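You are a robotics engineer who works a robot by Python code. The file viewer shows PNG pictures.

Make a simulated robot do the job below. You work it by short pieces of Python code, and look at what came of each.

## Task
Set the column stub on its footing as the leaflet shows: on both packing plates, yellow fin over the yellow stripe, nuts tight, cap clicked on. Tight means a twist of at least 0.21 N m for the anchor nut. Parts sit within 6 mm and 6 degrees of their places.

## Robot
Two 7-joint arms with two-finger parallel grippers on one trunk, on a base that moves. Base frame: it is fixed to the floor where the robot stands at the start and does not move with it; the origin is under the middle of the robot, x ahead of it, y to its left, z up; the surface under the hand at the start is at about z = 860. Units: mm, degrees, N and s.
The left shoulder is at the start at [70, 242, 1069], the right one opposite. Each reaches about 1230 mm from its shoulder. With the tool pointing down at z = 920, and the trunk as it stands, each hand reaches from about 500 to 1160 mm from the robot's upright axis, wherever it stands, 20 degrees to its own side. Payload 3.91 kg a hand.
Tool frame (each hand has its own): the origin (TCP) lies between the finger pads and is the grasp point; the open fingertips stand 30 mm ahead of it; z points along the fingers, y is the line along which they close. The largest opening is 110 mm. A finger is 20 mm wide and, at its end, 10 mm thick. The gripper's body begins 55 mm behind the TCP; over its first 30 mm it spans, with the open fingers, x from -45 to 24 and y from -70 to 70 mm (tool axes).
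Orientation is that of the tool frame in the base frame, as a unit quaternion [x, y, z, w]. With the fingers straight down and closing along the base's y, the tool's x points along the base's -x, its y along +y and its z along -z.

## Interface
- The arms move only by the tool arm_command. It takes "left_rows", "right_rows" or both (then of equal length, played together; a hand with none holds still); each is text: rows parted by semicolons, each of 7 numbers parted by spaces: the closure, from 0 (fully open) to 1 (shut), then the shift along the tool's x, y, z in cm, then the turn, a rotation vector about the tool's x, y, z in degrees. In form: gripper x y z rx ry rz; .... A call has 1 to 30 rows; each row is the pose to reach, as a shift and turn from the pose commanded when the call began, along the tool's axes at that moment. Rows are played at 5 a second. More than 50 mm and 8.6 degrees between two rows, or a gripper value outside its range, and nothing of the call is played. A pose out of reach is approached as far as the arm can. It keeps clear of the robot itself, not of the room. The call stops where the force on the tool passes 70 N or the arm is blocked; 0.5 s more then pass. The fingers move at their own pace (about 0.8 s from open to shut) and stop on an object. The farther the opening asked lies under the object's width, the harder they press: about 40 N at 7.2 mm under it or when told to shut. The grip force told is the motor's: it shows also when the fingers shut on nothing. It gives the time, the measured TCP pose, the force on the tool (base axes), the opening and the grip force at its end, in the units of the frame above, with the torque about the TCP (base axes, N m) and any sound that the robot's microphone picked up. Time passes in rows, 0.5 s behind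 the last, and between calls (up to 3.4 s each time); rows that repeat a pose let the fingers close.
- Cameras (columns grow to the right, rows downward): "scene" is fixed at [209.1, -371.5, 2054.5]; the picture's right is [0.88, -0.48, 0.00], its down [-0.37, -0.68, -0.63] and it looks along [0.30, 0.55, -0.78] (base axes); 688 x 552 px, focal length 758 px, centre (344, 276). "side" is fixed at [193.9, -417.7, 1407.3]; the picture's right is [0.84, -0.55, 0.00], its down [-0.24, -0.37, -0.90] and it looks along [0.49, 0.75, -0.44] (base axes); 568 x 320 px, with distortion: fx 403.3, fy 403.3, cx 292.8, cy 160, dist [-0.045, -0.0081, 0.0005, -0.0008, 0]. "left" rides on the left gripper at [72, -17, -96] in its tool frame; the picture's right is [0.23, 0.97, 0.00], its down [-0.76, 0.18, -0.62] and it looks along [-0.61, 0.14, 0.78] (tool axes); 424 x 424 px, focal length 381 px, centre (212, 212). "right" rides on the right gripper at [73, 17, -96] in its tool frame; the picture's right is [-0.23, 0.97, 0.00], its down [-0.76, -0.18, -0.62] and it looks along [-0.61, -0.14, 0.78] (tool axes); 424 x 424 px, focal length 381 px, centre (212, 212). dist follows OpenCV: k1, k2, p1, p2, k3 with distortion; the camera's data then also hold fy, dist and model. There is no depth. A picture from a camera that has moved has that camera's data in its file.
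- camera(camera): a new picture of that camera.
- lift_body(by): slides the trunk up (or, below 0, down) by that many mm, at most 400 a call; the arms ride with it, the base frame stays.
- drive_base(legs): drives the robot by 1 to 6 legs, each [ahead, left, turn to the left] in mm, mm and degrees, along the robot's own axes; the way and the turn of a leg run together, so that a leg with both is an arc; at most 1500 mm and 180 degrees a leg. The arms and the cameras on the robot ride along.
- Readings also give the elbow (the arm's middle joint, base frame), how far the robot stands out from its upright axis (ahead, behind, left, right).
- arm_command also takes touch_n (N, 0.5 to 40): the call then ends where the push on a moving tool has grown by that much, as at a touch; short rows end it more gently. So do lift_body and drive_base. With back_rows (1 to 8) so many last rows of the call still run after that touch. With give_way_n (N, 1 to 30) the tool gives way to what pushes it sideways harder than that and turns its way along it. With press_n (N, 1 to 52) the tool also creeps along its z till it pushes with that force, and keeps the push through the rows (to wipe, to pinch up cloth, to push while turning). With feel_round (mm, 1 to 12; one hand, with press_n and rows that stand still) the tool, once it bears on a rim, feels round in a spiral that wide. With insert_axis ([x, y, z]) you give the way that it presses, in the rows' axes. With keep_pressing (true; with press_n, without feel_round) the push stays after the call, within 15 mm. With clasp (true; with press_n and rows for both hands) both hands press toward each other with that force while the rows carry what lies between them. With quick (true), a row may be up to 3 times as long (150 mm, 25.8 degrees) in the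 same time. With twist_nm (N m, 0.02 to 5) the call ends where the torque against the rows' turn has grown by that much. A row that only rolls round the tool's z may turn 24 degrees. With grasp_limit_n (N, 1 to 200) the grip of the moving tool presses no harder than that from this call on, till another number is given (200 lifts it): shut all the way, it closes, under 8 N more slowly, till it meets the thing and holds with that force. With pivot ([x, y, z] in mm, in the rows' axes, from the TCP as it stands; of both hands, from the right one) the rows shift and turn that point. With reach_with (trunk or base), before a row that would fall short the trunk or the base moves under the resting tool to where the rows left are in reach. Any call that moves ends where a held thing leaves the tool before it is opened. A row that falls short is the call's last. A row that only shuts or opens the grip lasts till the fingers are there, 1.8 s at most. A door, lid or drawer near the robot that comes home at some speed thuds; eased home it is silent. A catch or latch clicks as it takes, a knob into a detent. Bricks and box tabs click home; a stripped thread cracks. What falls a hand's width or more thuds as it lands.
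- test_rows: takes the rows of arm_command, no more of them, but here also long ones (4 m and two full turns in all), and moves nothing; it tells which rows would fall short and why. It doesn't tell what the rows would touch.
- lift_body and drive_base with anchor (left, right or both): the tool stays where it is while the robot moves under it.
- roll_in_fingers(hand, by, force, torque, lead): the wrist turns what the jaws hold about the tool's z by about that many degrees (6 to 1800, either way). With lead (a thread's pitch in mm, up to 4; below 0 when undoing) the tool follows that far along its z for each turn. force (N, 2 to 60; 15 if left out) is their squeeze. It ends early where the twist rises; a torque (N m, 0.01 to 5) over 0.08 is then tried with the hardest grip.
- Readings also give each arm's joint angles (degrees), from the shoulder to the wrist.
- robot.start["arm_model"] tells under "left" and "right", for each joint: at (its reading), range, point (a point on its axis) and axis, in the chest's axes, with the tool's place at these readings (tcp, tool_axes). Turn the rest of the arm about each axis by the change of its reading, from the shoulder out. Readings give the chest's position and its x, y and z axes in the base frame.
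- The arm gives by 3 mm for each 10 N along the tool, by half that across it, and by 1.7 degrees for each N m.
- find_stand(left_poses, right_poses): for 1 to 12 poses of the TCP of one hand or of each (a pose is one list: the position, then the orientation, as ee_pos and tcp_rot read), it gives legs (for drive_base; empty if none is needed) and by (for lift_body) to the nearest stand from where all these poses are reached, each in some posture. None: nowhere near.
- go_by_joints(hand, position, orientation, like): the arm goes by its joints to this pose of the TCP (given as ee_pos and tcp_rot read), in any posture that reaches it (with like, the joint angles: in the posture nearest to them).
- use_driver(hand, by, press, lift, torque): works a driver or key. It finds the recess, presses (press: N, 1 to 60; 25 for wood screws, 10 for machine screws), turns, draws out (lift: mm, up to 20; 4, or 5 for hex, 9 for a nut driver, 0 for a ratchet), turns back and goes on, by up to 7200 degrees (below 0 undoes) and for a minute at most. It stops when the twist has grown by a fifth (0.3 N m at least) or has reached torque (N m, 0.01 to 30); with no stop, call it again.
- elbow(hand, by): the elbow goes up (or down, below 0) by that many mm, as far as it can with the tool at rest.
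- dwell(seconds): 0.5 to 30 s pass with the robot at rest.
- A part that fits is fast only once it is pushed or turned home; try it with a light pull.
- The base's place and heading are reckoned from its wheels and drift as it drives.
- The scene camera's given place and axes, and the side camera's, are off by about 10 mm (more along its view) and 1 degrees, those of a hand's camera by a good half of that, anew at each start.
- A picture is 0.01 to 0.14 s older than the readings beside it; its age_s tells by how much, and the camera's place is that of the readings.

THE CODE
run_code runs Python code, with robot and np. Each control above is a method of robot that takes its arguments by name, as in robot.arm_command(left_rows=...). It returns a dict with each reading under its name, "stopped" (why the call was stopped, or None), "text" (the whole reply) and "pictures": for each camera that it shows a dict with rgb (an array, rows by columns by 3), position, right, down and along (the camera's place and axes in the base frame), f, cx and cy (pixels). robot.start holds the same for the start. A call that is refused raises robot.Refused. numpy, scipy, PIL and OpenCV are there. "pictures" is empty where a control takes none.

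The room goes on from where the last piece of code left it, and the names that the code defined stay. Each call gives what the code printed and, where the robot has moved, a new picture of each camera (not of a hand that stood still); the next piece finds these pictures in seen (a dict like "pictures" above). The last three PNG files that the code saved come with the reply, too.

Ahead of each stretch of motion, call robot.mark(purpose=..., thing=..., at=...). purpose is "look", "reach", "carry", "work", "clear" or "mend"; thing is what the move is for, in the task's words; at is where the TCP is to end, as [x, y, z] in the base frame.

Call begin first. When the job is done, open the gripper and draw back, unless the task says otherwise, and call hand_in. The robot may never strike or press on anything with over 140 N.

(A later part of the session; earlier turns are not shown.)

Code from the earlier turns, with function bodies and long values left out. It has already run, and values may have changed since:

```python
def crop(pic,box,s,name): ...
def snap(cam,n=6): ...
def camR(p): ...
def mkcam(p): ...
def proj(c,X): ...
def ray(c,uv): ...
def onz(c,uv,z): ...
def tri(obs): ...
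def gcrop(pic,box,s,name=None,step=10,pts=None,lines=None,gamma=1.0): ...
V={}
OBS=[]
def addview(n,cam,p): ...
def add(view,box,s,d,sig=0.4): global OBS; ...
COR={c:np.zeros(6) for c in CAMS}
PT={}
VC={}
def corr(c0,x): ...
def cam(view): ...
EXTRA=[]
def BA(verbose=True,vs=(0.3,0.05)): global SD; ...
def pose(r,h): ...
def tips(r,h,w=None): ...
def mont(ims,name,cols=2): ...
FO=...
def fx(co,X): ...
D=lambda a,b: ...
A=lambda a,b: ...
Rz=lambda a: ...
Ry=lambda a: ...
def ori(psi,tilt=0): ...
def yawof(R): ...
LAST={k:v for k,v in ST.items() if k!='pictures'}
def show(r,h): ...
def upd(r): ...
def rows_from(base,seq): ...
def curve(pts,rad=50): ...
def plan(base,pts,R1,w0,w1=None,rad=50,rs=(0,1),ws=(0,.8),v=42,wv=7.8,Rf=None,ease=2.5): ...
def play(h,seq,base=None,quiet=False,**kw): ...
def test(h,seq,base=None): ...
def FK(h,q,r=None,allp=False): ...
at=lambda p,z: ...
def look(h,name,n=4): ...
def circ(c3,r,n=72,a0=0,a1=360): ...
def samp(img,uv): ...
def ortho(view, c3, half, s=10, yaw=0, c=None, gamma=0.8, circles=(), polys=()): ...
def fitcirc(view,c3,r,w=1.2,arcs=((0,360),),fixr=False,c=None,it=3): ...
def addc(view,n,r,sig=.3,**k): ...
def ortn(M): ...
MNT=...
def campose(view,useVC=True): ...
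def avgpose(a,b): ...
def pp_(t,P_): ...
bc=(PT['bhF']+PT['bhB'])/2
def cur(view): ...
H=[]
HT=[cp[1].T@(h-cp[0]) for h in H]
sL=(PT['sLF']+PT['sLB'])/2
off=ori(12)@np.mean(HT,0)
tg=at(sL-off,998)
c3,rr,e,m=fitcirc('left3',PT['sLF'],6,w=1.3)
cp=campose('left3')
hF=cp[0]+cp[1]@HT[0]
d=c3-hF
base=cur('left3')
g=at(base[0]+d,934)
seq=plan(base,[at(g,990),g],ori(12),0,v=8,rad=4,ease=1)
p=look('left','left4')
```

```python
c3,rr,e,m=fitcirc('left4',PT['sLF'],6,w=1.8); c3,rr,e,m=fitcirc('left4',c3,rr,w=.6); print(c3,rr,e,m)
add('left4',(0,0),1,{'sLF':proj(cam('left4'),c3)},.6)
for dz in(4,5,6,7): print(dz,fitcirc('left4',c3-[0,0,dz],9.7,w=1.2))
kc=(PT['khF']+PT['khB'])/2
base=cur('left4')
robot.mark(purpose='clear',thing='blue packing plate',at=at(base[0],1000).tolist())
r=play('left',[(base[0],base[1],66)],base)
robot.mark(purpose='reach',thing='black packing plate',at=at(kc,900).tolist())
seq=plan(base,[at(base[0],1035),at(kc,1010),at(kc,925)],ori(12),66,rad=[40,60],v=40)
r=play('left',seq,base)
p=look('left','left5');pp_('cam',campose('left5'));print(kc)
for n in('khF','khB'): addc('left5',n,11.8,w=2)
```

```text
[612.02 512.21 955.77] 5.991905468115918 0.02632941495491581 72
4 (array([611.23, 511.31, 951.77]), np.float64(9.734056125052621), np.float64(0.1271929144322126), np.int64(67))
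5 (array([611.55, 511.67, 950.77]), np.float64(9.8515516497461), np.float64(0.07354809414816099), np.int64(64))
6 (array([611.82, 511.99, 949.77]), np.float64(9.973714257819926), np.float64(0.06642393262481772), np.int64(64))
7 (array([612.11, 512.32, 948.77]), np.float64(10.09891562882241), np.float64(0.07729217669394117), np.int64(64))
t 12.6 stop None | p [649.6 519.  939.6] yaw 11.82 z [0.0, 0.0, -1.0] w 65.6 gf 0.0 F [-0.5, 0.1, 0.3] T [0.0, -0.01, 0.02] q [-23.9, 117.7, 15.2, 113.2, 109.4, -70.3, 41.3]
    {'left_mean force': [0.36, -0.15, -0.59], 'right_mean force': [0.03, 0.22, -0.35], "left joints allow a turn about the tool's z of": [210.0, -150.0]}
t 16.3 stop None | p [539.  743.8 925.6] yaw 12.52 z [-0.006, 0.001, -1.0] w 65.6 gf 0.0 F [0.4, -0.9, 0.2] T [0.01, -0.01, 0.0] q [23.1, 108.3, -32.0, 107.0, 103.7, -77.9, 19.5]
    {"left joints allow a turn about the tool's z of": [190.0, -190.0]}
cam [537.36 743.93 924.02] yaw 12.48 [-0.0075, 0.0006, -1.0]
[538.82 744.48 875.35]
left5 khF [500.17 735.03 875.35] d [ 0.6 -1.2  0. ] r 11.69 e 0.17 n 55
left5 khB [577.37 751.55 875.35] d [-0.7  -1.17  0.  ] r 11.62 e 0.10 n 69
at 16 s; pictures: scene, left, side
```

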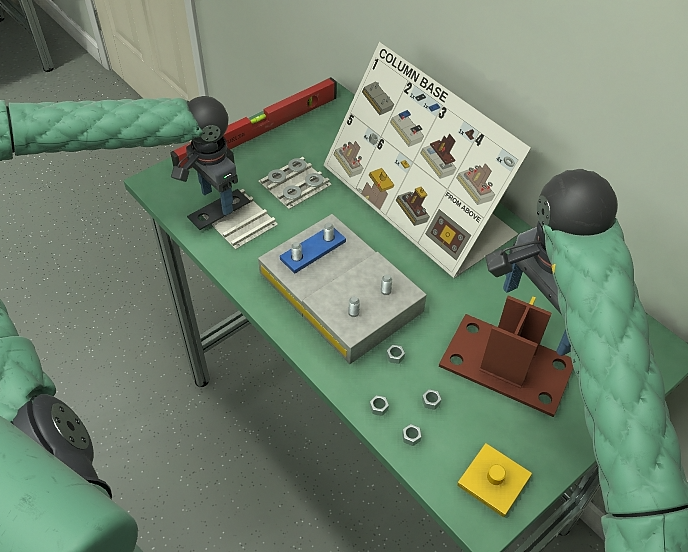

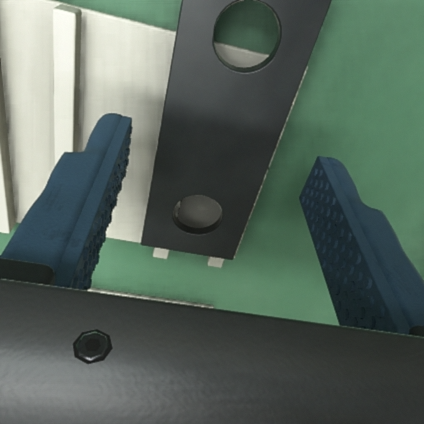

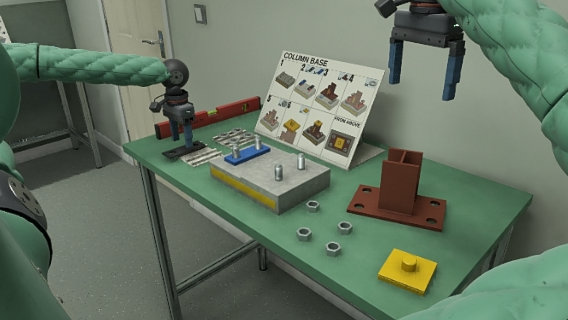

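```python
def fx2(co,X):
    r=[(np.linalg.norm(X[a]-X[b])-L)/.15 for a,b,L in [('khF','khB',80),('bhF','bhB',80),('sLF','sLB',80),('sRF','sRB',80),('sLF','sRF',170),('sLB','sRB',170),('sLF','sRB',np.hypot(80,170)),('sLB','sRF',np.hypot(80,170)),('h1','h2',80),('h4','h3',80),('h1','h4',170),('h2','h3',170),('h1','h3',np.hypot(80,170))]]
    return np.array(r)
EXTRA[:]=[fx,fx2]
BA(vs=(.7,.12))
for n in ['khF','khB','sLF','sLB','sRF','sRB','fFL','fFR']: print(n,PT[n],SD[n])
kc=(PT['khF']+PT['khB'])/2
base=campose('left5');pp_('cam',base)
g=at(kc,kc[2]+24.5)
seq=plan(base,[g],ori(12),66,v=15)+[(g,ori(12),66),(g,ori(12),0)]
r=play('left',seq,base)
p=look('left','left6');pp_('cam',campose('left6'))
def heldholes(view,guess,rr0,L):
    cp=campose(view); G=[np.array(x,float) for x in guess]; C=cam(view)['C']
    for it in range(3):
        H=[fitcirc(view,x,rr0,w=2 if it==0 else .8) for x in G]
        k=L/np.linalg.norm(H[0][0]-H[1][0]); G=[C+(h[0]-C)*k for h in H]
    print([(round(h[1],2),round(h[2],2),h[3]) for h in H],k)
    return [cp[1].T@(x-cp[0]) for x in G]
HT=heldholes('left6',[PT['khF'],PT['khB']],11.8,80);print(HT)
```

```text
cost 41.70419858264473 n 231
scene [ 4.45 -4.48 12.84  0.06  0.65 -0.82] [2.65 2.53 1.81 0.11 0.11 0.1 ]
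side [-3.63 -2.62  7.98 -0.61  0.05  0.72] [2.05 2.07 1.58 0.12 0.11 0.1 ]
left [-4.61 -1.19  7.53  0.33  0.09  0.39] [0.51 0.51 0.53 0.18 0.17 0.13]
right [2.1  3.11 2.19 0.06 0.37 0.21] [0.69 0.6  0.57 0.2  0.22 0.16]
left0 [-0.15 -0.27  0.12  0.07  0.04  0.04]
right0 [-0.12 -0.33 -0.36  0.05  0.01 -0.  ]
left1 [-0.37 -0.06  0.3   0.03 -0.04 -0.06]
left3 [ 0.37  0.35  0.11 -0.02  0.02  0.01]
left4 [-0.49 -0.89 -0.12  0.03 -0.02 -0.01]
left5 [ 0.55  0.47 -0.48 -0.05  0.02  0.03]
khF [500.28 735.97 874.62] [0.61 0.67 0.91]
khB [578.52 752.66 874.59] [0.63 0.66 0.88]
sLF [611.2  511.28 955.71] [0.53 0.51 0.86]
sLB [689.51 527.63 955.72] [0.55 0.56 0.86]
sRF [645.99 344.86 955.69] [0.72 0.52 0.87]
sRB [724.29 361.25 955.73] [0.69 0.62 0.87]
fFL [546.33 553.4  906.87] [0.68 0.67 1.13]
fFR [604.82 280.93 911.99] [0.92 1.   0.94]
cam [537.24 744.53 924.75] yaw 12.47 [-0.007, 0.0015, -1.0]
t 18.4 stop None | p [539.6 743.7 900.7] yaw 12.05 z [-0.0, 0.004, -1.0] w 47.4 gf 40.2 F [0.2, -0.1, 0.2] T [0.04, 0.03, -0.01] q [22.5, 107.3, -33.5, 107.2, 102.2, -75.6, 19.6]
    {'left_mean force': [-0.08, 0.28, 0.49], 'right_mean force': [0.2, 0.13, -0.02], "left joints allow a turn about the tool's z of": [190.0, -190.0]}
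cam [540.21 743.32 900.22] yaw 12.02 [0.0019, 0.003, -1.0]
[(np.float64(11.85), np.float64(0.09), np.int64(71)), (np.float64(11.81), np.float64(0.12), np.int64(72))] 0.9996127966285268
[array([40.37, -0.27, 24.22]), array([-39.63,  -0.26,  24.44])]
at 18 s; pictures: scene, left, side
```

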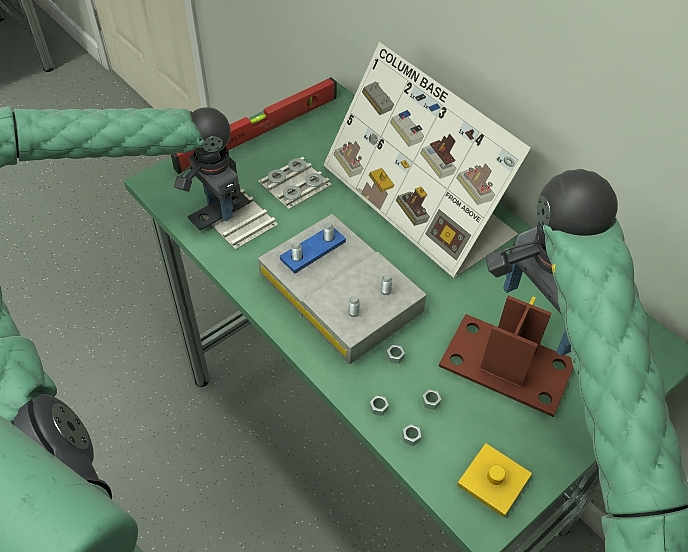

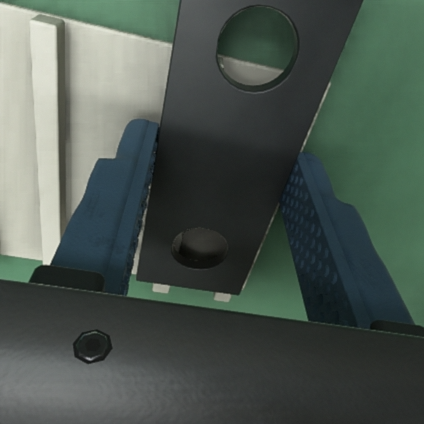

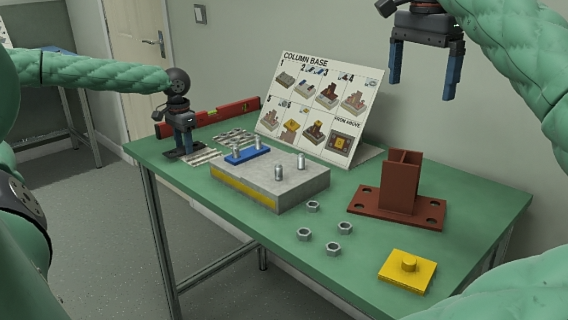

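```python
YAW=11.82
sR=(PT['sRF']+PT['sRB'])/2
tg=at(sR-ori(YAW)@np.mean(HT,0),995)
robot.mark(purpose='carry',thing='black packing plate',at=at(tg,943).tolist())
base=cur('left6')
seq=plan(base,[at(base[0],1025),at(tg,1025),tg],ori(YAW),0,rad=[85,30],v=40)
r=play('left',seq,base)
p=look('left','left7');pp_('cam',campose('left7'));print(tg)
cp=campose('left7')
HT2=heldholes('left7',[cp[0]+cp[1]@x for x in HT],11.8,80);print(HT2)
c3,rr,e,m=fitcirc('left7',PT['sRF'],6,w=2);c3,rr,e,m=fitcirc('left7',c3,rr,w=.7); print(c3,rr,e,m)
hF=cp[0]+cp[1]@HT2[0]; d=c3-hF; print(d)
gcrop(p,(100,0,360,310),4,'a.png',step=20,lines=[proj(cam('left7'),circ(PT[n],6)) for n in('sRF','sRB')])
```

```text
t 22.1 stop None | p [684.3 352.8 995.7] yaw 11.59 z [0.002, -0.002, -1.0] w 47.4 gf 39.4 F [0.3, -0.1, -2.6] T [0.0, 0.02, -0.02] q [-32.0, 132.2, 28.6, 114.8, 118.5, -66.6, 52.7]
    {"left joints allow a turn about the tool's z of": [230.0, -130.0]}
cam [683.66 354.12 996.68] yaw 11.56 [0.0039, 0.0004, -1.0]
[685.44 353.38 995.  ]
[(np.float64(11.77), np.float64(0.08), np.int64(70)), (np.float64(11.79), np.float64(0.13), np.int64(70))] 0.999997781743693
[array([40.12, -0.12, 24.51]), array([-39.88,  -0.14,  24.73])]
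[646.41 345.42 955.69] 6.100102461103095 0.032951983710721056 72
[  1.94  -0.57 -16.32]
at 22 s; pictures: scene, left, side, a.png
```

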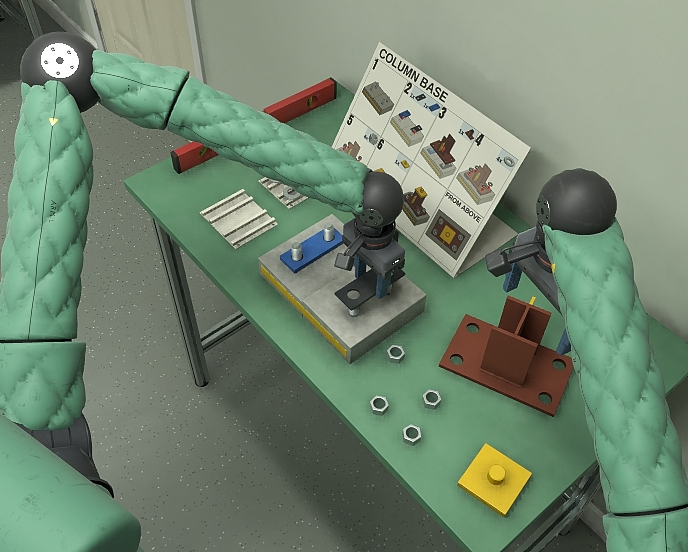

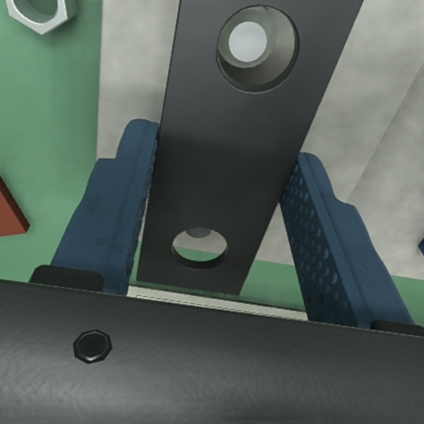

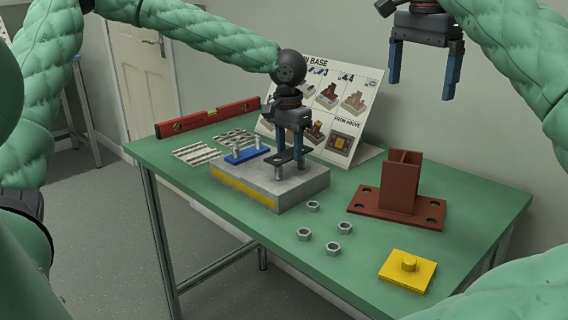

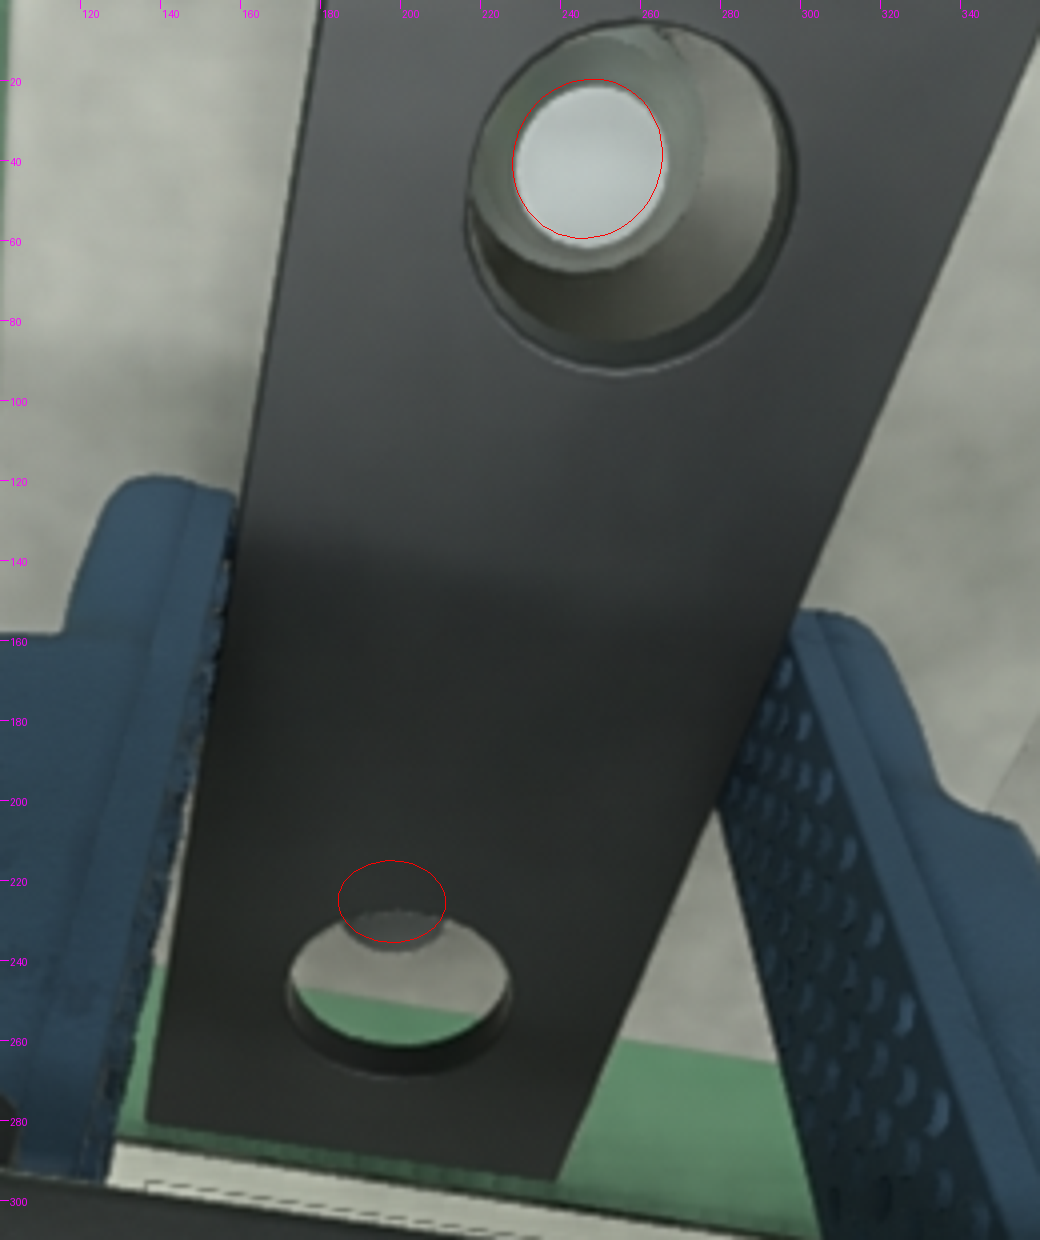

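```python
add('left7',(0,0),1,{'sRF':proj(cam('left7'),c3)},.4)
base=cur('left7')
g=at(base[0]+d*0.8,938)
seq=plan(base,[at(g,990),g],ori(YAW),0,v=8,rad=4,ease=1)
r=play('left',seq,base,touch_n=7)
p=look('left','left8');pp_('cam',campose('left8'))
```

```text
t 25.1 stop stopped in row 9 (left hand): the force on the tool changed by as much as was asked; the commanded pose now lies on the row's line, as far along as the tool got | p [686.5 353.1 946.6] yaw 11.82 z [0.002, 0.0, -1.0] w 47.4 gf 39.7 F [1.8, 0.5, 0.1] T [0.04, 0.0, -0.03] q [-35.6, 132.8, 27.2, 115.5, 115.7, -62.4, 54.3]
    {"left joints allow a turn about the tool's z of": [230.0, -130.0], 'stopped in row 9 (left hand)': "the force on the tool changed by as much as was asked; the commanded pose now lies on the row's line, as far along as the tool got"}
cam [687.46 354.15 944.64] yaw 11.96 [0.0031, 0.0009, -1.0]
at 25 s; pictures: scene, left, side
```

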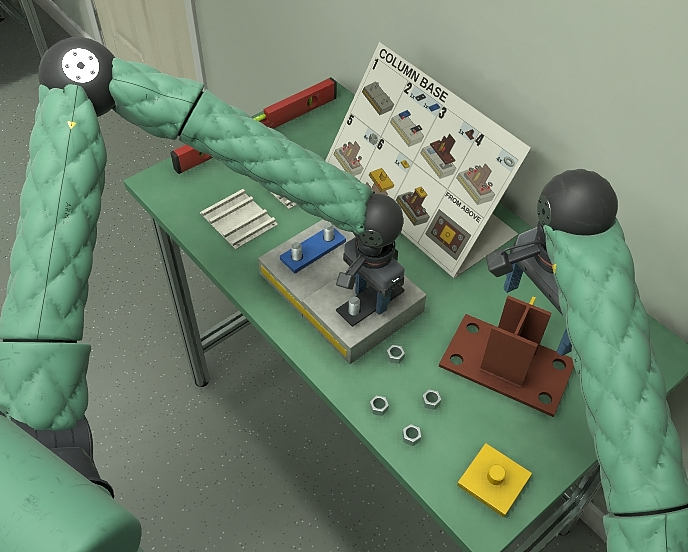

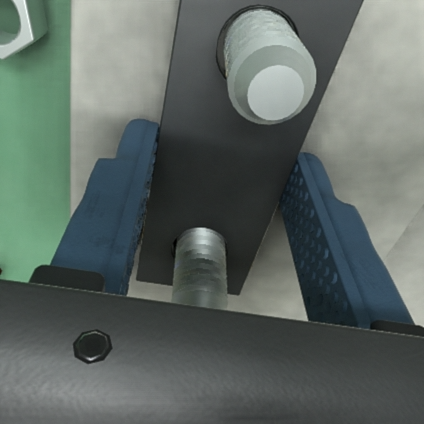

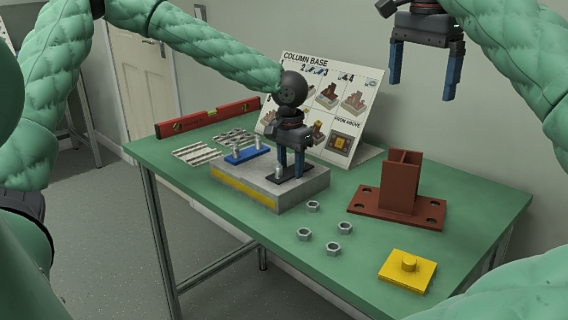

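```python
def circ3(view,c3,r0,w=2,**k):
    C=cam(view)['C']; c3,rr,e,m=fitcirc(view,c3,r0,w=w,**k); c3,rr,e,m=fitcirc(view,c3,rr,w=.6,**k)
    return C+(c3-C)*r0/rr,c3,rr,e,m
for v,n in(('left3','sLF'),('left4','sLF'),('left7','sRF'),('left8','sRF')):
    X,c3,rr,e,m=circ3(v,PT[n],6); cp=campose(v); print(v,X,c3,rr,e,cp[1].T@(X-cp[0]))
add('left8',(0,0),1,{'sRF':proj(cam('left8'),c3)},.6)
print(heldholes('left8',[cp[0]+cp[1]@x for x in HT],11.8,80))
s=look('side','side2'); gcrop(s,(200,110,340,220),8,'a.png',gamma=.7)
```

```text
left3 [610.97 511.03 956.88] [611.2  511.26 955.71] 6.053914123969408 0.029287969721575102 [37.67 -0.35 40.71]
left4 [611.39 511.5  955.16] [611.22 511.3  955.71] 5.954578169554783 0.029251699387290664 [ 40.1    0.22 -15.82]
left7 [645.99 345.01 957.83] [646.41 345.42 955.69] 6.1004386038968885 0.029915514020245837 [38.88 -1.37 38.7 ]
left8 [647.13 345.72 954.49] [646.79 345.33 955.69] 5.909163514960928 0.028489910900078463 [41.17  0.11 -9.98]
[(np.float64(11.9), np.float64(0.22), np.int64(60)), (np.float64(11.6), np.float64(0.14), np.int64(48))] 1.000136559594684
[array([38.87,  0.27, 26.24]), array([-41.13,   0.16,  26.46])]
at 25 s; pictures: a.png
```

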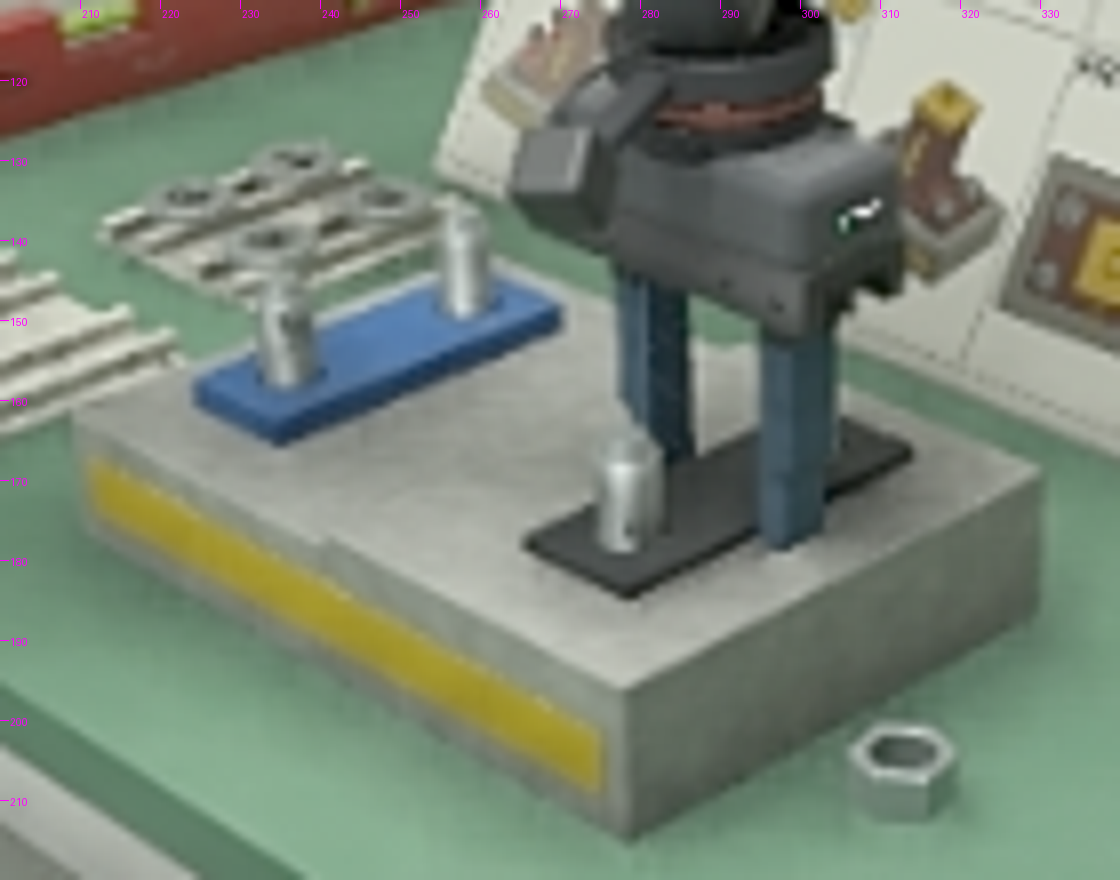

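```python
base=cur('left8')
def tcp_for(pt,R,tool=(0,0,28)): return np.asarray(pt,float)-R@np.array(tool,float)
Rw=ori(YAW,15); wpt=PT['wFR']-[0,0,2]; gw=tcp_for(wpt,Rw,(-2,0,28))
seq=plan(base,[at(base[0],1050),at(gw,1040),gw+[0,0,45]],Rw,66,52,rad=[50,70],v=42,rs=(.15,.85),ws=(.3,.8))
test('left',seq,base)
robot.mark(purpose='clear',thing='black packing plate',at=(gw+[0,0,45]).tolist())
r=play('left',[(base[0],base[1],66)]+seq,base)
p=look('left','left9');pp_('cam',campose('left9'));print(gw)
s=look('scene','scene3');s=look('side','side3')
mont([gcrop(V['scene3'][2],(250,205,435,370),4),gcrop(s,(190,50,340,220),4,gamma=.7)],'a.png')
```

```text
every row is in reach
t 29.6 stop None | p [704.5 717.5 944.1] yaw 11.96 z [-0.259, -0.059, -0.964] w 51.6 gf 0.1 F [-0.1, 1.2, 0.1] T [0.02, 0.02, -0.02] q [-36.8, 118.1, 19.6, 82.7, 119.3, -88.2, 14.0]
    {"left joints allow a turn about the tool's z of": [190.0, -180.0]}
cam [703.3  717.87 944.37] yaw 11.86 [-0.2575, -0.0554, -0.9647]
[705.53 719.45 899.04]
at 30 s; pictures: scene, left, side, a.png
```

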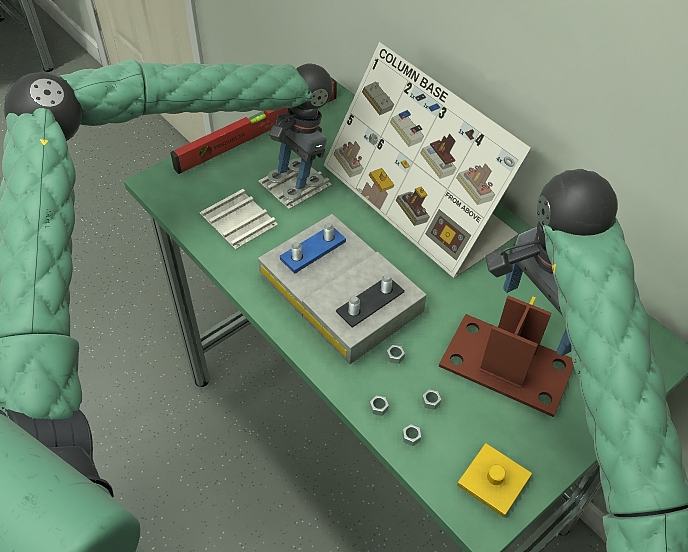

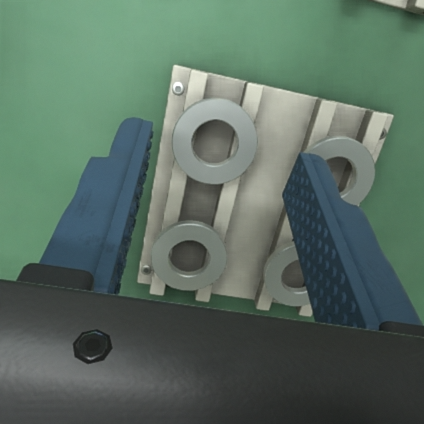

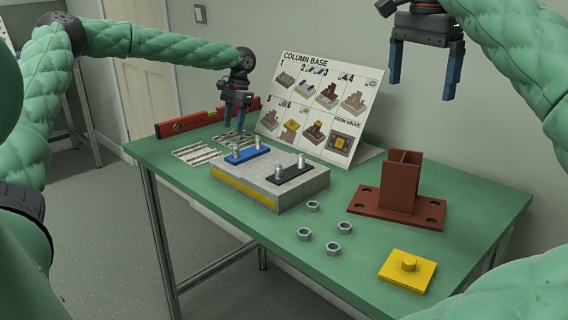

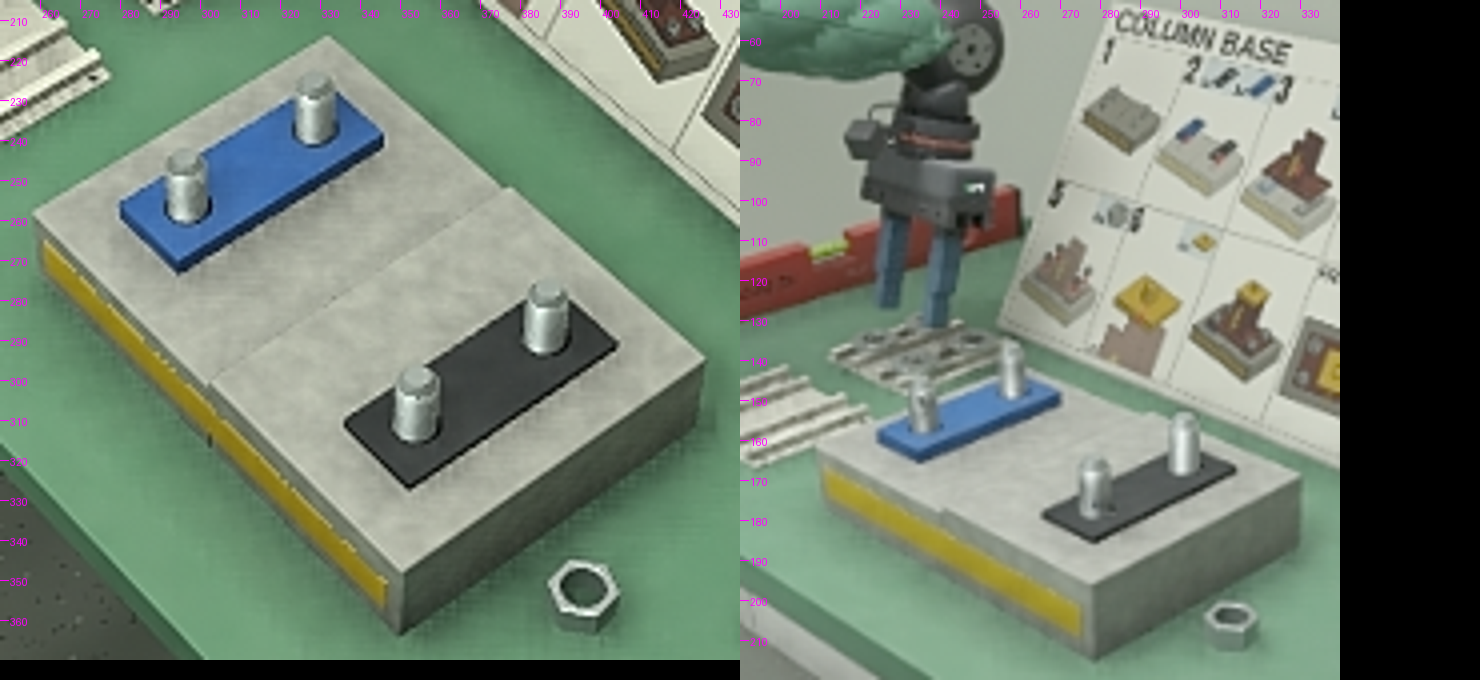

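```python
for n in('wFR','wBR'): addc('left9',n,20,arcs=((-70,100),),w=2)
addc('left9','wFL',20,arcs=((60,130),),w=2,fixr=True); OBS[:]=[o for o in OBS if not(o[0]=='left9' and o[1]=='wFL')]
BA(False,vs=(.7,.12))
sc=(PT['h1']+PT['h2']+PT['h3']+PT['h4'])/4; tc=(PT['t1']+PT['t2']+PT['t3']+PT['t4'])/4
ys=np.mean([A('h4','h1'),A('h3','h2'),A('c4','c1')])-90
print(sc,tc,ys)
robot.mark(purpose='reach',thing='column stub',at=at(tc,975).tolist())
base=pose(LAST,'right')
seq=plan(base,[at(tc,1120),at(tc,1055)],ori(ys-180),110,40,rad=55,rs=(0,.85))
r=play('right',seq,base)
p=look('right','right1');pp_('cam',campose('right1'))
gcrop(p,(0,0,424,340),3,'a.png',step=20,pts=proj(cam('right1'),np.array([PT[n] for n in PT if n[0] in 'chtnq'])))
```

```text
left9 wFR [699.   717.69 873.47] d [-1.33 -0.67  0.  ] r 19.47 e 0.10 n 33
left9 wBR [760.38 730.51 873.46] d [-0.26 -0.31  0.  ] r 19.49 e 0.12 n 34
left9 wFL [690.73 779.04 873.48] d [-1.6  -0.82  0.  ] r 20.00 e 0.06 n 13
[860.68 145.03 867.85] [860.5  144.87 998.41] 33.8071223345019
t 35.4 stop None | p [ 858.1  142.4 1055.1] yaw -146.17 z [0.002, 0.001, -1.0] w 40.0 gf 0.0 F [0.5, -0.4, -0.1] T [0.02, 0.02, 0.0] q [113.7, 7.7, -106.4, 72.3, -63.9, 85.0, 26.3]
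    {"right joints allow a turn about the tool's z of": [160.0, -200.0]}
cam [ 858.13  142.18 1056.63] yaw -146.22 [0.0003, 0.0019, -1.0]
at 35 s; pictures: scene, right, side, a.png
```

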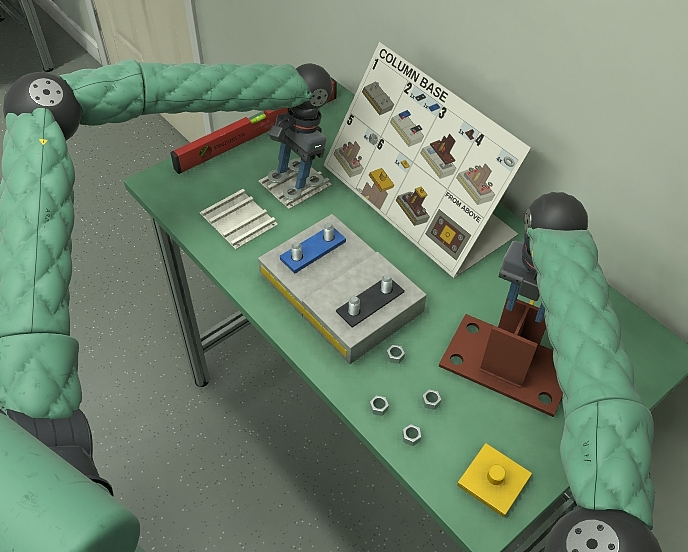

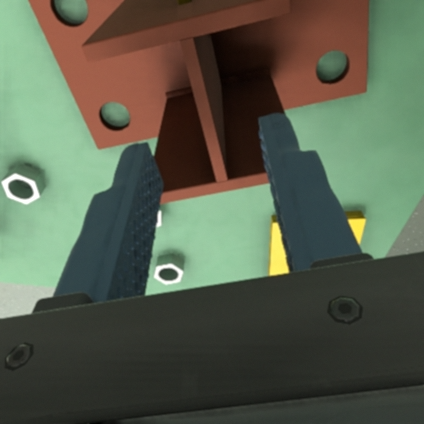

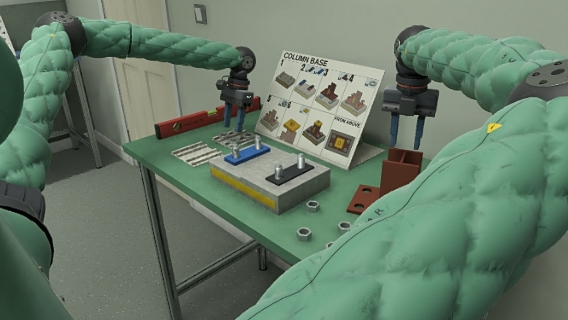

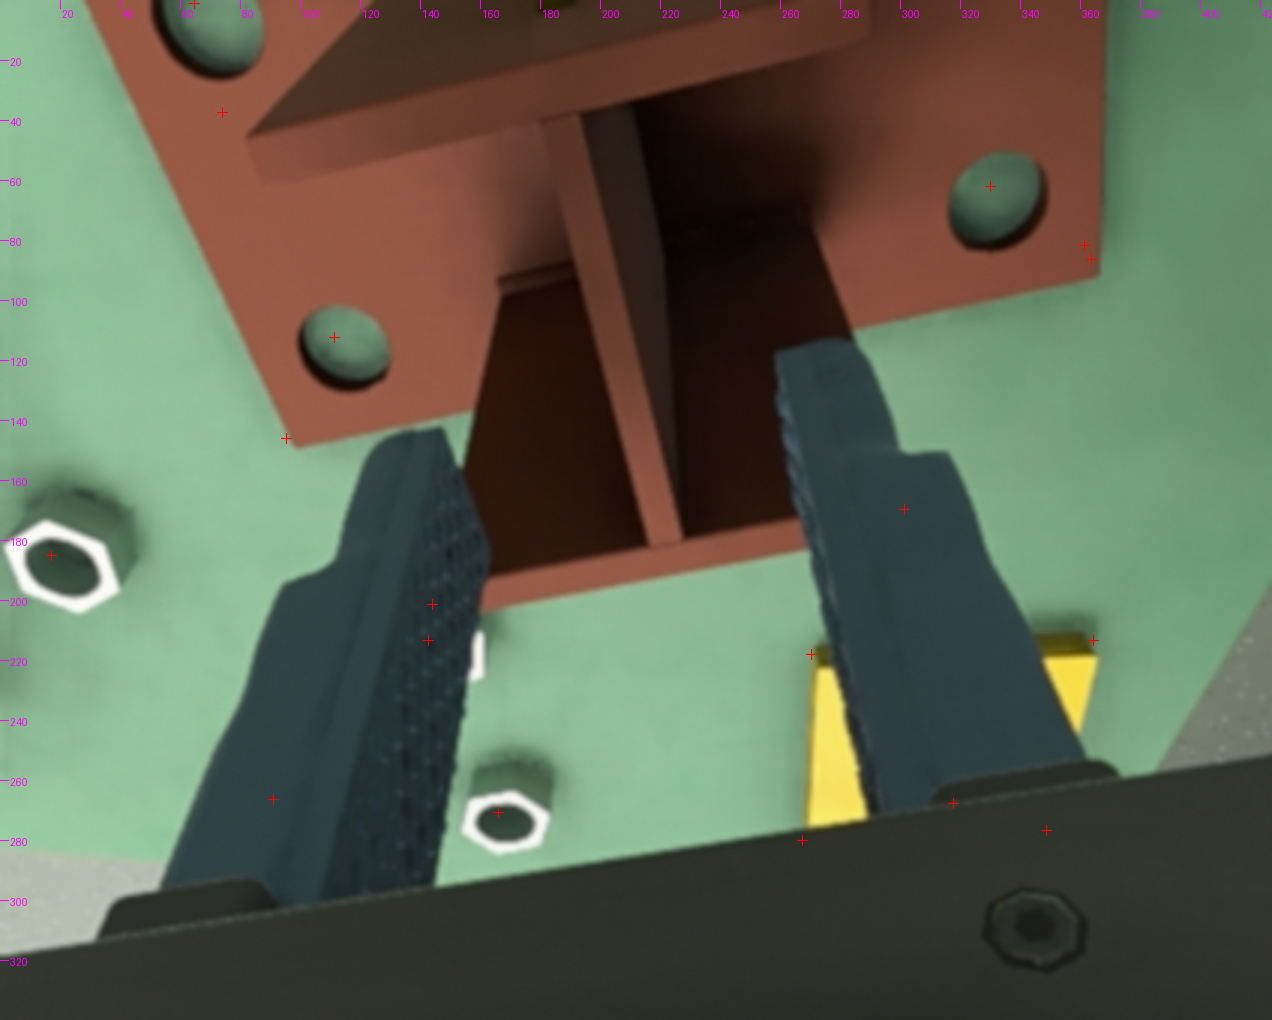

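```python
add('right1',(0,0),3,dict(c1=(297,448),c4=(1100,275),h1=(344,347),h4=(997,200),t2=(245,138),n1=(63,566),n4=(506,822),q2=(817,668),q3=(1098,655)),.5)
# finger points tied to the camera's own mount
FT=[('left',110,[(64.1,104.4),(65,154.7),(373.6,167.7),(351.4,207.6)]),('right',110,[(60.7,160.9),(82,200),(359.3,96),(358.6,143.1)]),
    ('right',40,[(442/3,427/3),(490/3,551/3),(775/3,353/3),None]),('left',66,[(389/3,352/3),None,(962/3,468/3),(902/3,594/3)])]
def mcam(h,x=None): return corr(dict(C=MNT[h][0],R=MNT[h][1],f=381.1,cx=212.,cy=212.),COR[h] if x is None else x)
FO=[f for f in FO if f[0] in('side0','scene0')]
def fx3(co,X):
    r=[]
    for h,w,uv in FT:
        T=[np.array([x,y*w/2,30.]) for y in(-1,1) for x in (9.7,-9.7)]
        r+=[(proj(mcam(h,co[h]),t)-np.array(u))/1.2 for t,u in zip(T,uv) if u is not None]
    return np.concatenate(r)
EXTRA[:]=[fx,fx2,fx3]
BA(vs=(.8,.12)); print(fx3(COR,PT).reshape(-1,2).T)
for n in('h1','h4'): addc('right1',n,11.8,w=1.5)
for n in('h2','h3','h4'): addc('right0',n,11.8,w=1.5)
BA(vs=(.8,.12))
sc=(PT['h1']+PT['h2']+PT['h3']+PT['h4'])/4; tc=(PT['t1']+PT['t2']+PT['t3']+PT['t4'])/4
ys=np.mean([A('h4','h1'),A('h3','h2'),A('c4','c1')])-90
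print(sc,tc,ys); pp_('cam',campose('right1'))
for n in ['sLF','sLB','sRF','sRB','n1','n2','n3','n4','wFR']: print(n,PT[n],SD[n])
ortho('right1',tc,55,9,ys,gamma=.6).save('a.png')
```

```text
cost 50.0737308892401 n 269
scene [ 5.1  -4.6  12.64  0.05  0.61 -0.74] [2.4  2.3  1.56 0.1  0.1  0.08]
side [-3.72 -3.32  8.07 -0.66  0.04  0.76] [1.82 1.9  1.36 0.11 0.1  0.09]
left [-4.18 -1.27  8.07  0.34  0.08  0.46] [0.48 0.46 0.48 0.18 0.16 0.11]
right [0.83 2.44 2.33 0.14 0.37 0.2 ] [0.47 0.44 0.5  0.15 0.15 0.12]
left0 [-0.05 -0.35  0.02  0.07  0.04  0.02]
right0 [ 0.1  -0.07 -0.78  0.01  0.04  0.06]
left1 [-0.39 -0.08  0.26  0.04 -0.04 -0.04]
left3 [ 0.35  0.32  0.1  -0.02  0.02  0.01]
left4 [-0.52 -1.   -0.14  0.03 -0.01 -0.01]
left5 [ 0.59  0.57 -0.68 -0.04  0.01  0.03]
left7 [-0.34 -0.4  -0.14  0.02 -0.02 -0.01]
left8 [-0.09 -0.72 -0.19  0.02 -0.   -0.  ]
left9 [-0.03  0.61  0.35 -0.03 -0.    0.  ]
right1 [-0.29 -0.38 -0.57  0.05 -0.03 -0.08]
[[ 0.06 -0.16  1.17  0.06 -0.05  0.62 -0.58 -0.31  1.04  1.01 -1.39  2.34 -1.76 -1.39]
 [-0.62  0.28 -0.3   0.73 -0.47  0.28 -0.27  1.8  -0.9   0.27  0.11  0.26 -0.19  0.58]]
right1 h1 [778.7  192.77 867.52] d [-0.68 -0.26  0.  ] r 12.10 e 0.15 n 72
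right1 h4 [872.93  51.06 867.53] d [-0.58 -0.42  0.  ] r 12.15 e 0.07 n 72
right0 h2 [846.33 236.96 867.52] d [ 0.33 -0.31  0.  ] r 12.00 e 0.14 n 72
right0 h3 [940.36  95.52 867.53] d [ 0.22 -0.21  0.  ] r 11.85 e 0.15 n 71
right0 h4 [873.67  51.17 867.53] d [ 0.16 -0.32  0.  ] r 12.17 e 0.15 n 72
cost 49.41412665929886 n 269
scene [ 5.19 -4.52 12.81  0.05  0.61 -0.74] [2.39 2.27 1.53 0.09 0.1  0.08]
side [-3.68 -3.07  8.24 -0.64  0.04  0.75] [1.8  1.89 1.33 0.11 0.1  0.09]
left [-4.18 -1.27  8.06  0.34  0.08  0.46] [0.48 0.46 0.48 0.18 0.16 0.11]
right [0.81 2.58 2.32 0.19 0.38 0.19] [0.46 0.43 0.5  0.15 0.15 0.12]
left0 [-0.05 -0.35  0.02  0.07  0.04  0.02]
right0 [ 0.06  0.03 -0.8   0.01  0.05  0.04]
left1 [-0.4  -0.07  0.24  0.04 -0.04 -0.04]
left3 [ 0.35  0.32  0.1  -0.02  0.02  0.01]
left4 [-0.52 -0.99 -0.14  0.03 -0.01 -0.01]
left5 [ 0.58  0.59 -0.68 -0.04  0.01  0.03]
left7 [-0.34 -0.4  -0.14  0.02 -0.02 -0.01]
left8 [-0.09 -0.72 -0.19  0.02 -0.   -0.  ]
left9 [-0.04  0.6   0.35 -0.03 -0.    0.  ]
right1 [-0.31 -0.39 -0.61  0.05 -0.04 -0.05]
[859.42 144.15 867.9 ] [859.19 143.88 998.64] 33.65743188617087
cam [ 858.7   142.82 1056.81] yaw -146.20 [0.0006, 0.0032, -1.0]
sLF [611.25 511.8  955.03] [0.49 0.46 0.83]
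sLB [689.55 528.22 955.03] [0.52 0.48 0.83]
sRF [646.2  345.42 955.02] [0.53 0.45 0.83]
sRB [724.48 361.87 955.04] [0.52 0.52 0.83]
n1 [686.26 255.8  874.71] [0.69 0.71 0.92]
n2 [693.45 144.57 874.71] [0.9  0.9  0.93]
n3 [605.22 177.74 874.71] [0.84 0.93 0.93]
n4 [626.14 101.96 874.72] [0.77 0.72 0.92]
wFR [699.54 718.33 873.71] [0.69 0.63 0.99]
at 35 s; pictures: a.png
```

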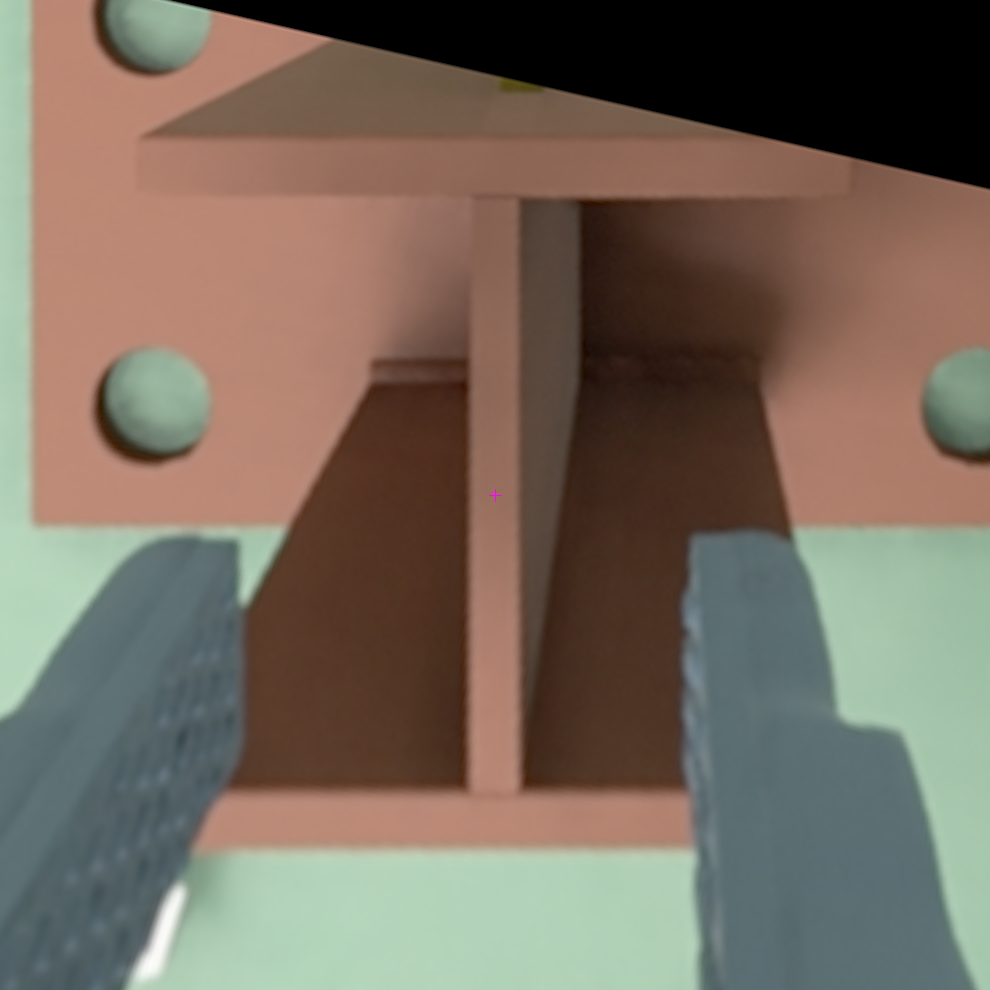

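```python
base=campose('right1')
g=at(tc+Rz(ys)@np.array([1.,0,0]),978); Rg=ori(ys-180)
seq=plan(base,[g],Rg,40,26,v=25)+[(g,Rg,26),(g,Rg,0)]
r=play('right',seq,base)
p=look('right','right2');pp_('cam',campose('right2'));print(g)
HS=heldholes('right2',[PT['h1'],PT['h4']],12,170);print(HS)
```

```text
t 37.6 stop None | p [859.1 144.6 977.4] yaw -146.28 z [-0.002, -0.001, -1.0] w 4.9 gf 39.8 F [-0.7, 0.3, 0.0] T [-0.01, -0.06, -0.06] q [110.3, 7.5, -109.4, 74.3, -66.1, 80.2, 27.5]
    {'left_mean force': [-0.19, 0.02, 0.18], 'right_mean force': [0.09, 0.62, -0.25], "right joints allow a turn about the tool's z of": [160.0, -200.0]}
cam [859.42 144.43 977.49] yaw -146.17 [-0.0032, -0.0022, -1.0]
[860.03 144.43 978.  ]
[(np.float64(12.17), np.float64(0.12), np.int64(62)), (np.float64(12.15), np.float64(0.08), np.int64(68))] 1.0000066943687487
[array([-39.98, -85.12, 110.11]), array([-40.51,  84.88, 110.11])]
at 38 s; pictures: scene, right, side
```

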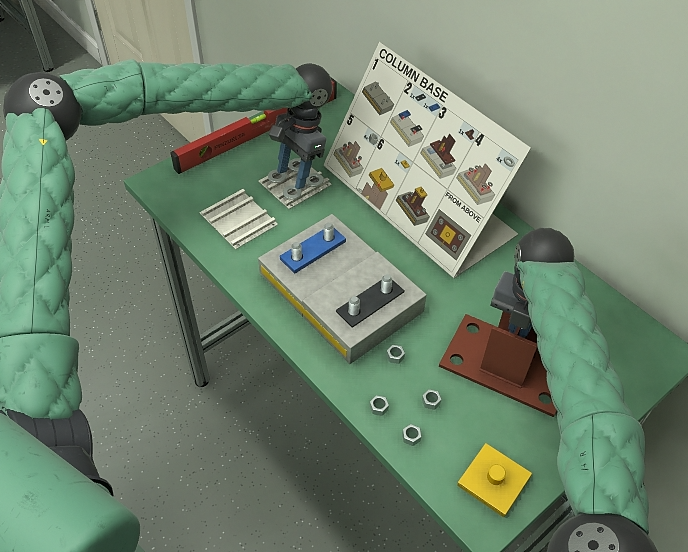

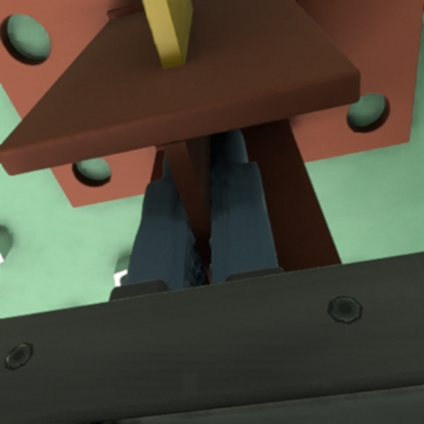

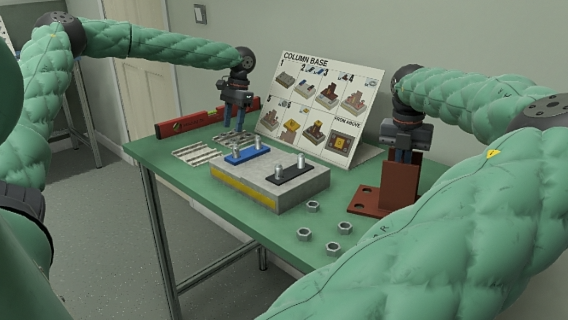

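```python
fc=(PT['sLF']+PT['sLB']+PT['sRF']+PT['sRB'])/4
YAW=np.mean([A('sRF','sLF'),A('sRB','sLB')])-90; print(fc,YAW)
robot.mark(purpose='carry',thing='column stub',at=at(fc,1037).tolist())
base=cur('right2')
seq=plan(base,[base[0]+[0,0,35]],base[1],0,v=10)
r=play('right',seq,base)
p=look('right','right3');cp=campose('right3');pp_('cam',cp)
print(heldholes('right3',[cp[0]+cp[1]@x for x in HS],12,170))
```

```text
[667.87 436.83 955.03] 11.861262374633
t 39.5 stop None | p [ 860.1  145.5 1000.8] yaw -146.17 z [-0.004, 0.001, -1.0] w 4.8 gf 40.3 F [0.9, -1.9, -33.9] T [-0.25, -0.25, 0.06] q [111.6, 7.8, -108.3, 74.2, -65.3, 81.8, 27.4]
    {"right joints allow a turn about the tool's z of": [160.0, -200.0]}
cam [ 859.56  143.36 1001.54] yaw -146.13 [-0.0061, -0.0004, -1.0]
[(np.float64(12.01), np.float64(0.28), np.int64(46)), (np.float64(11.76), np.float64(0.3), np.int64(45))] 1.0000988041745478
[array([-39.42, -85.42, 110.03]), array([-40.78,  84.58, 110.03])]
at 39 s; pictures: scene, right, side
```

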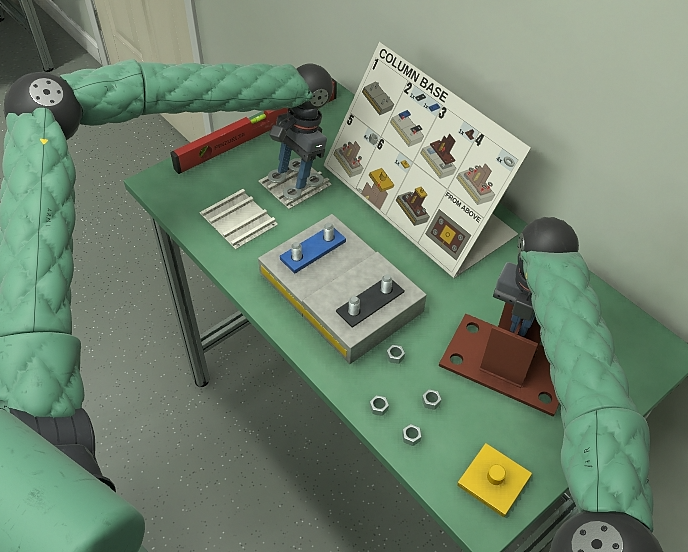

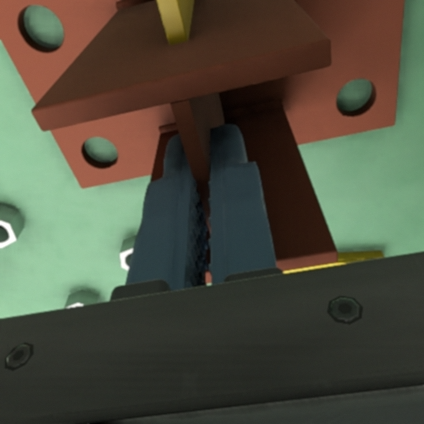

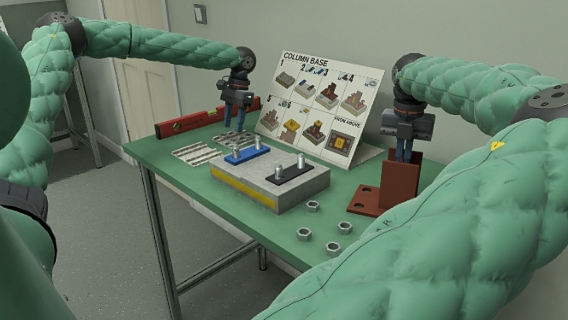

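```python
p=look('right','right3');cp=campose('right3');pp_('cam',cp)
s=look('scene','scene4');s2=look('side','side4')
N=['c1','c2','c3','c4','h1','h2','h3','h4','t1','t2','t3','t4']
X=np.array([PT[n] for n in N])
gcrop(p,(0,0,424,340),3,'a.png',step=20,pts=proj(cam('right3'),X),gamma=.7)
mont([gcrop(s,(425,260,590,425),5,pts=proj(cam('scene4'),X),gamma=.7),gcrop(s2,(335,90,450,230),6,pts=proj(cam('side4'),X),gamma=.7)],'b.png')
```

```text
cam [ 859.56  143.36 1001.54] yaw -146.13 [-0.0061, -0.0004, -1.0]
at 39 s; pictures: a.png, b.png
```

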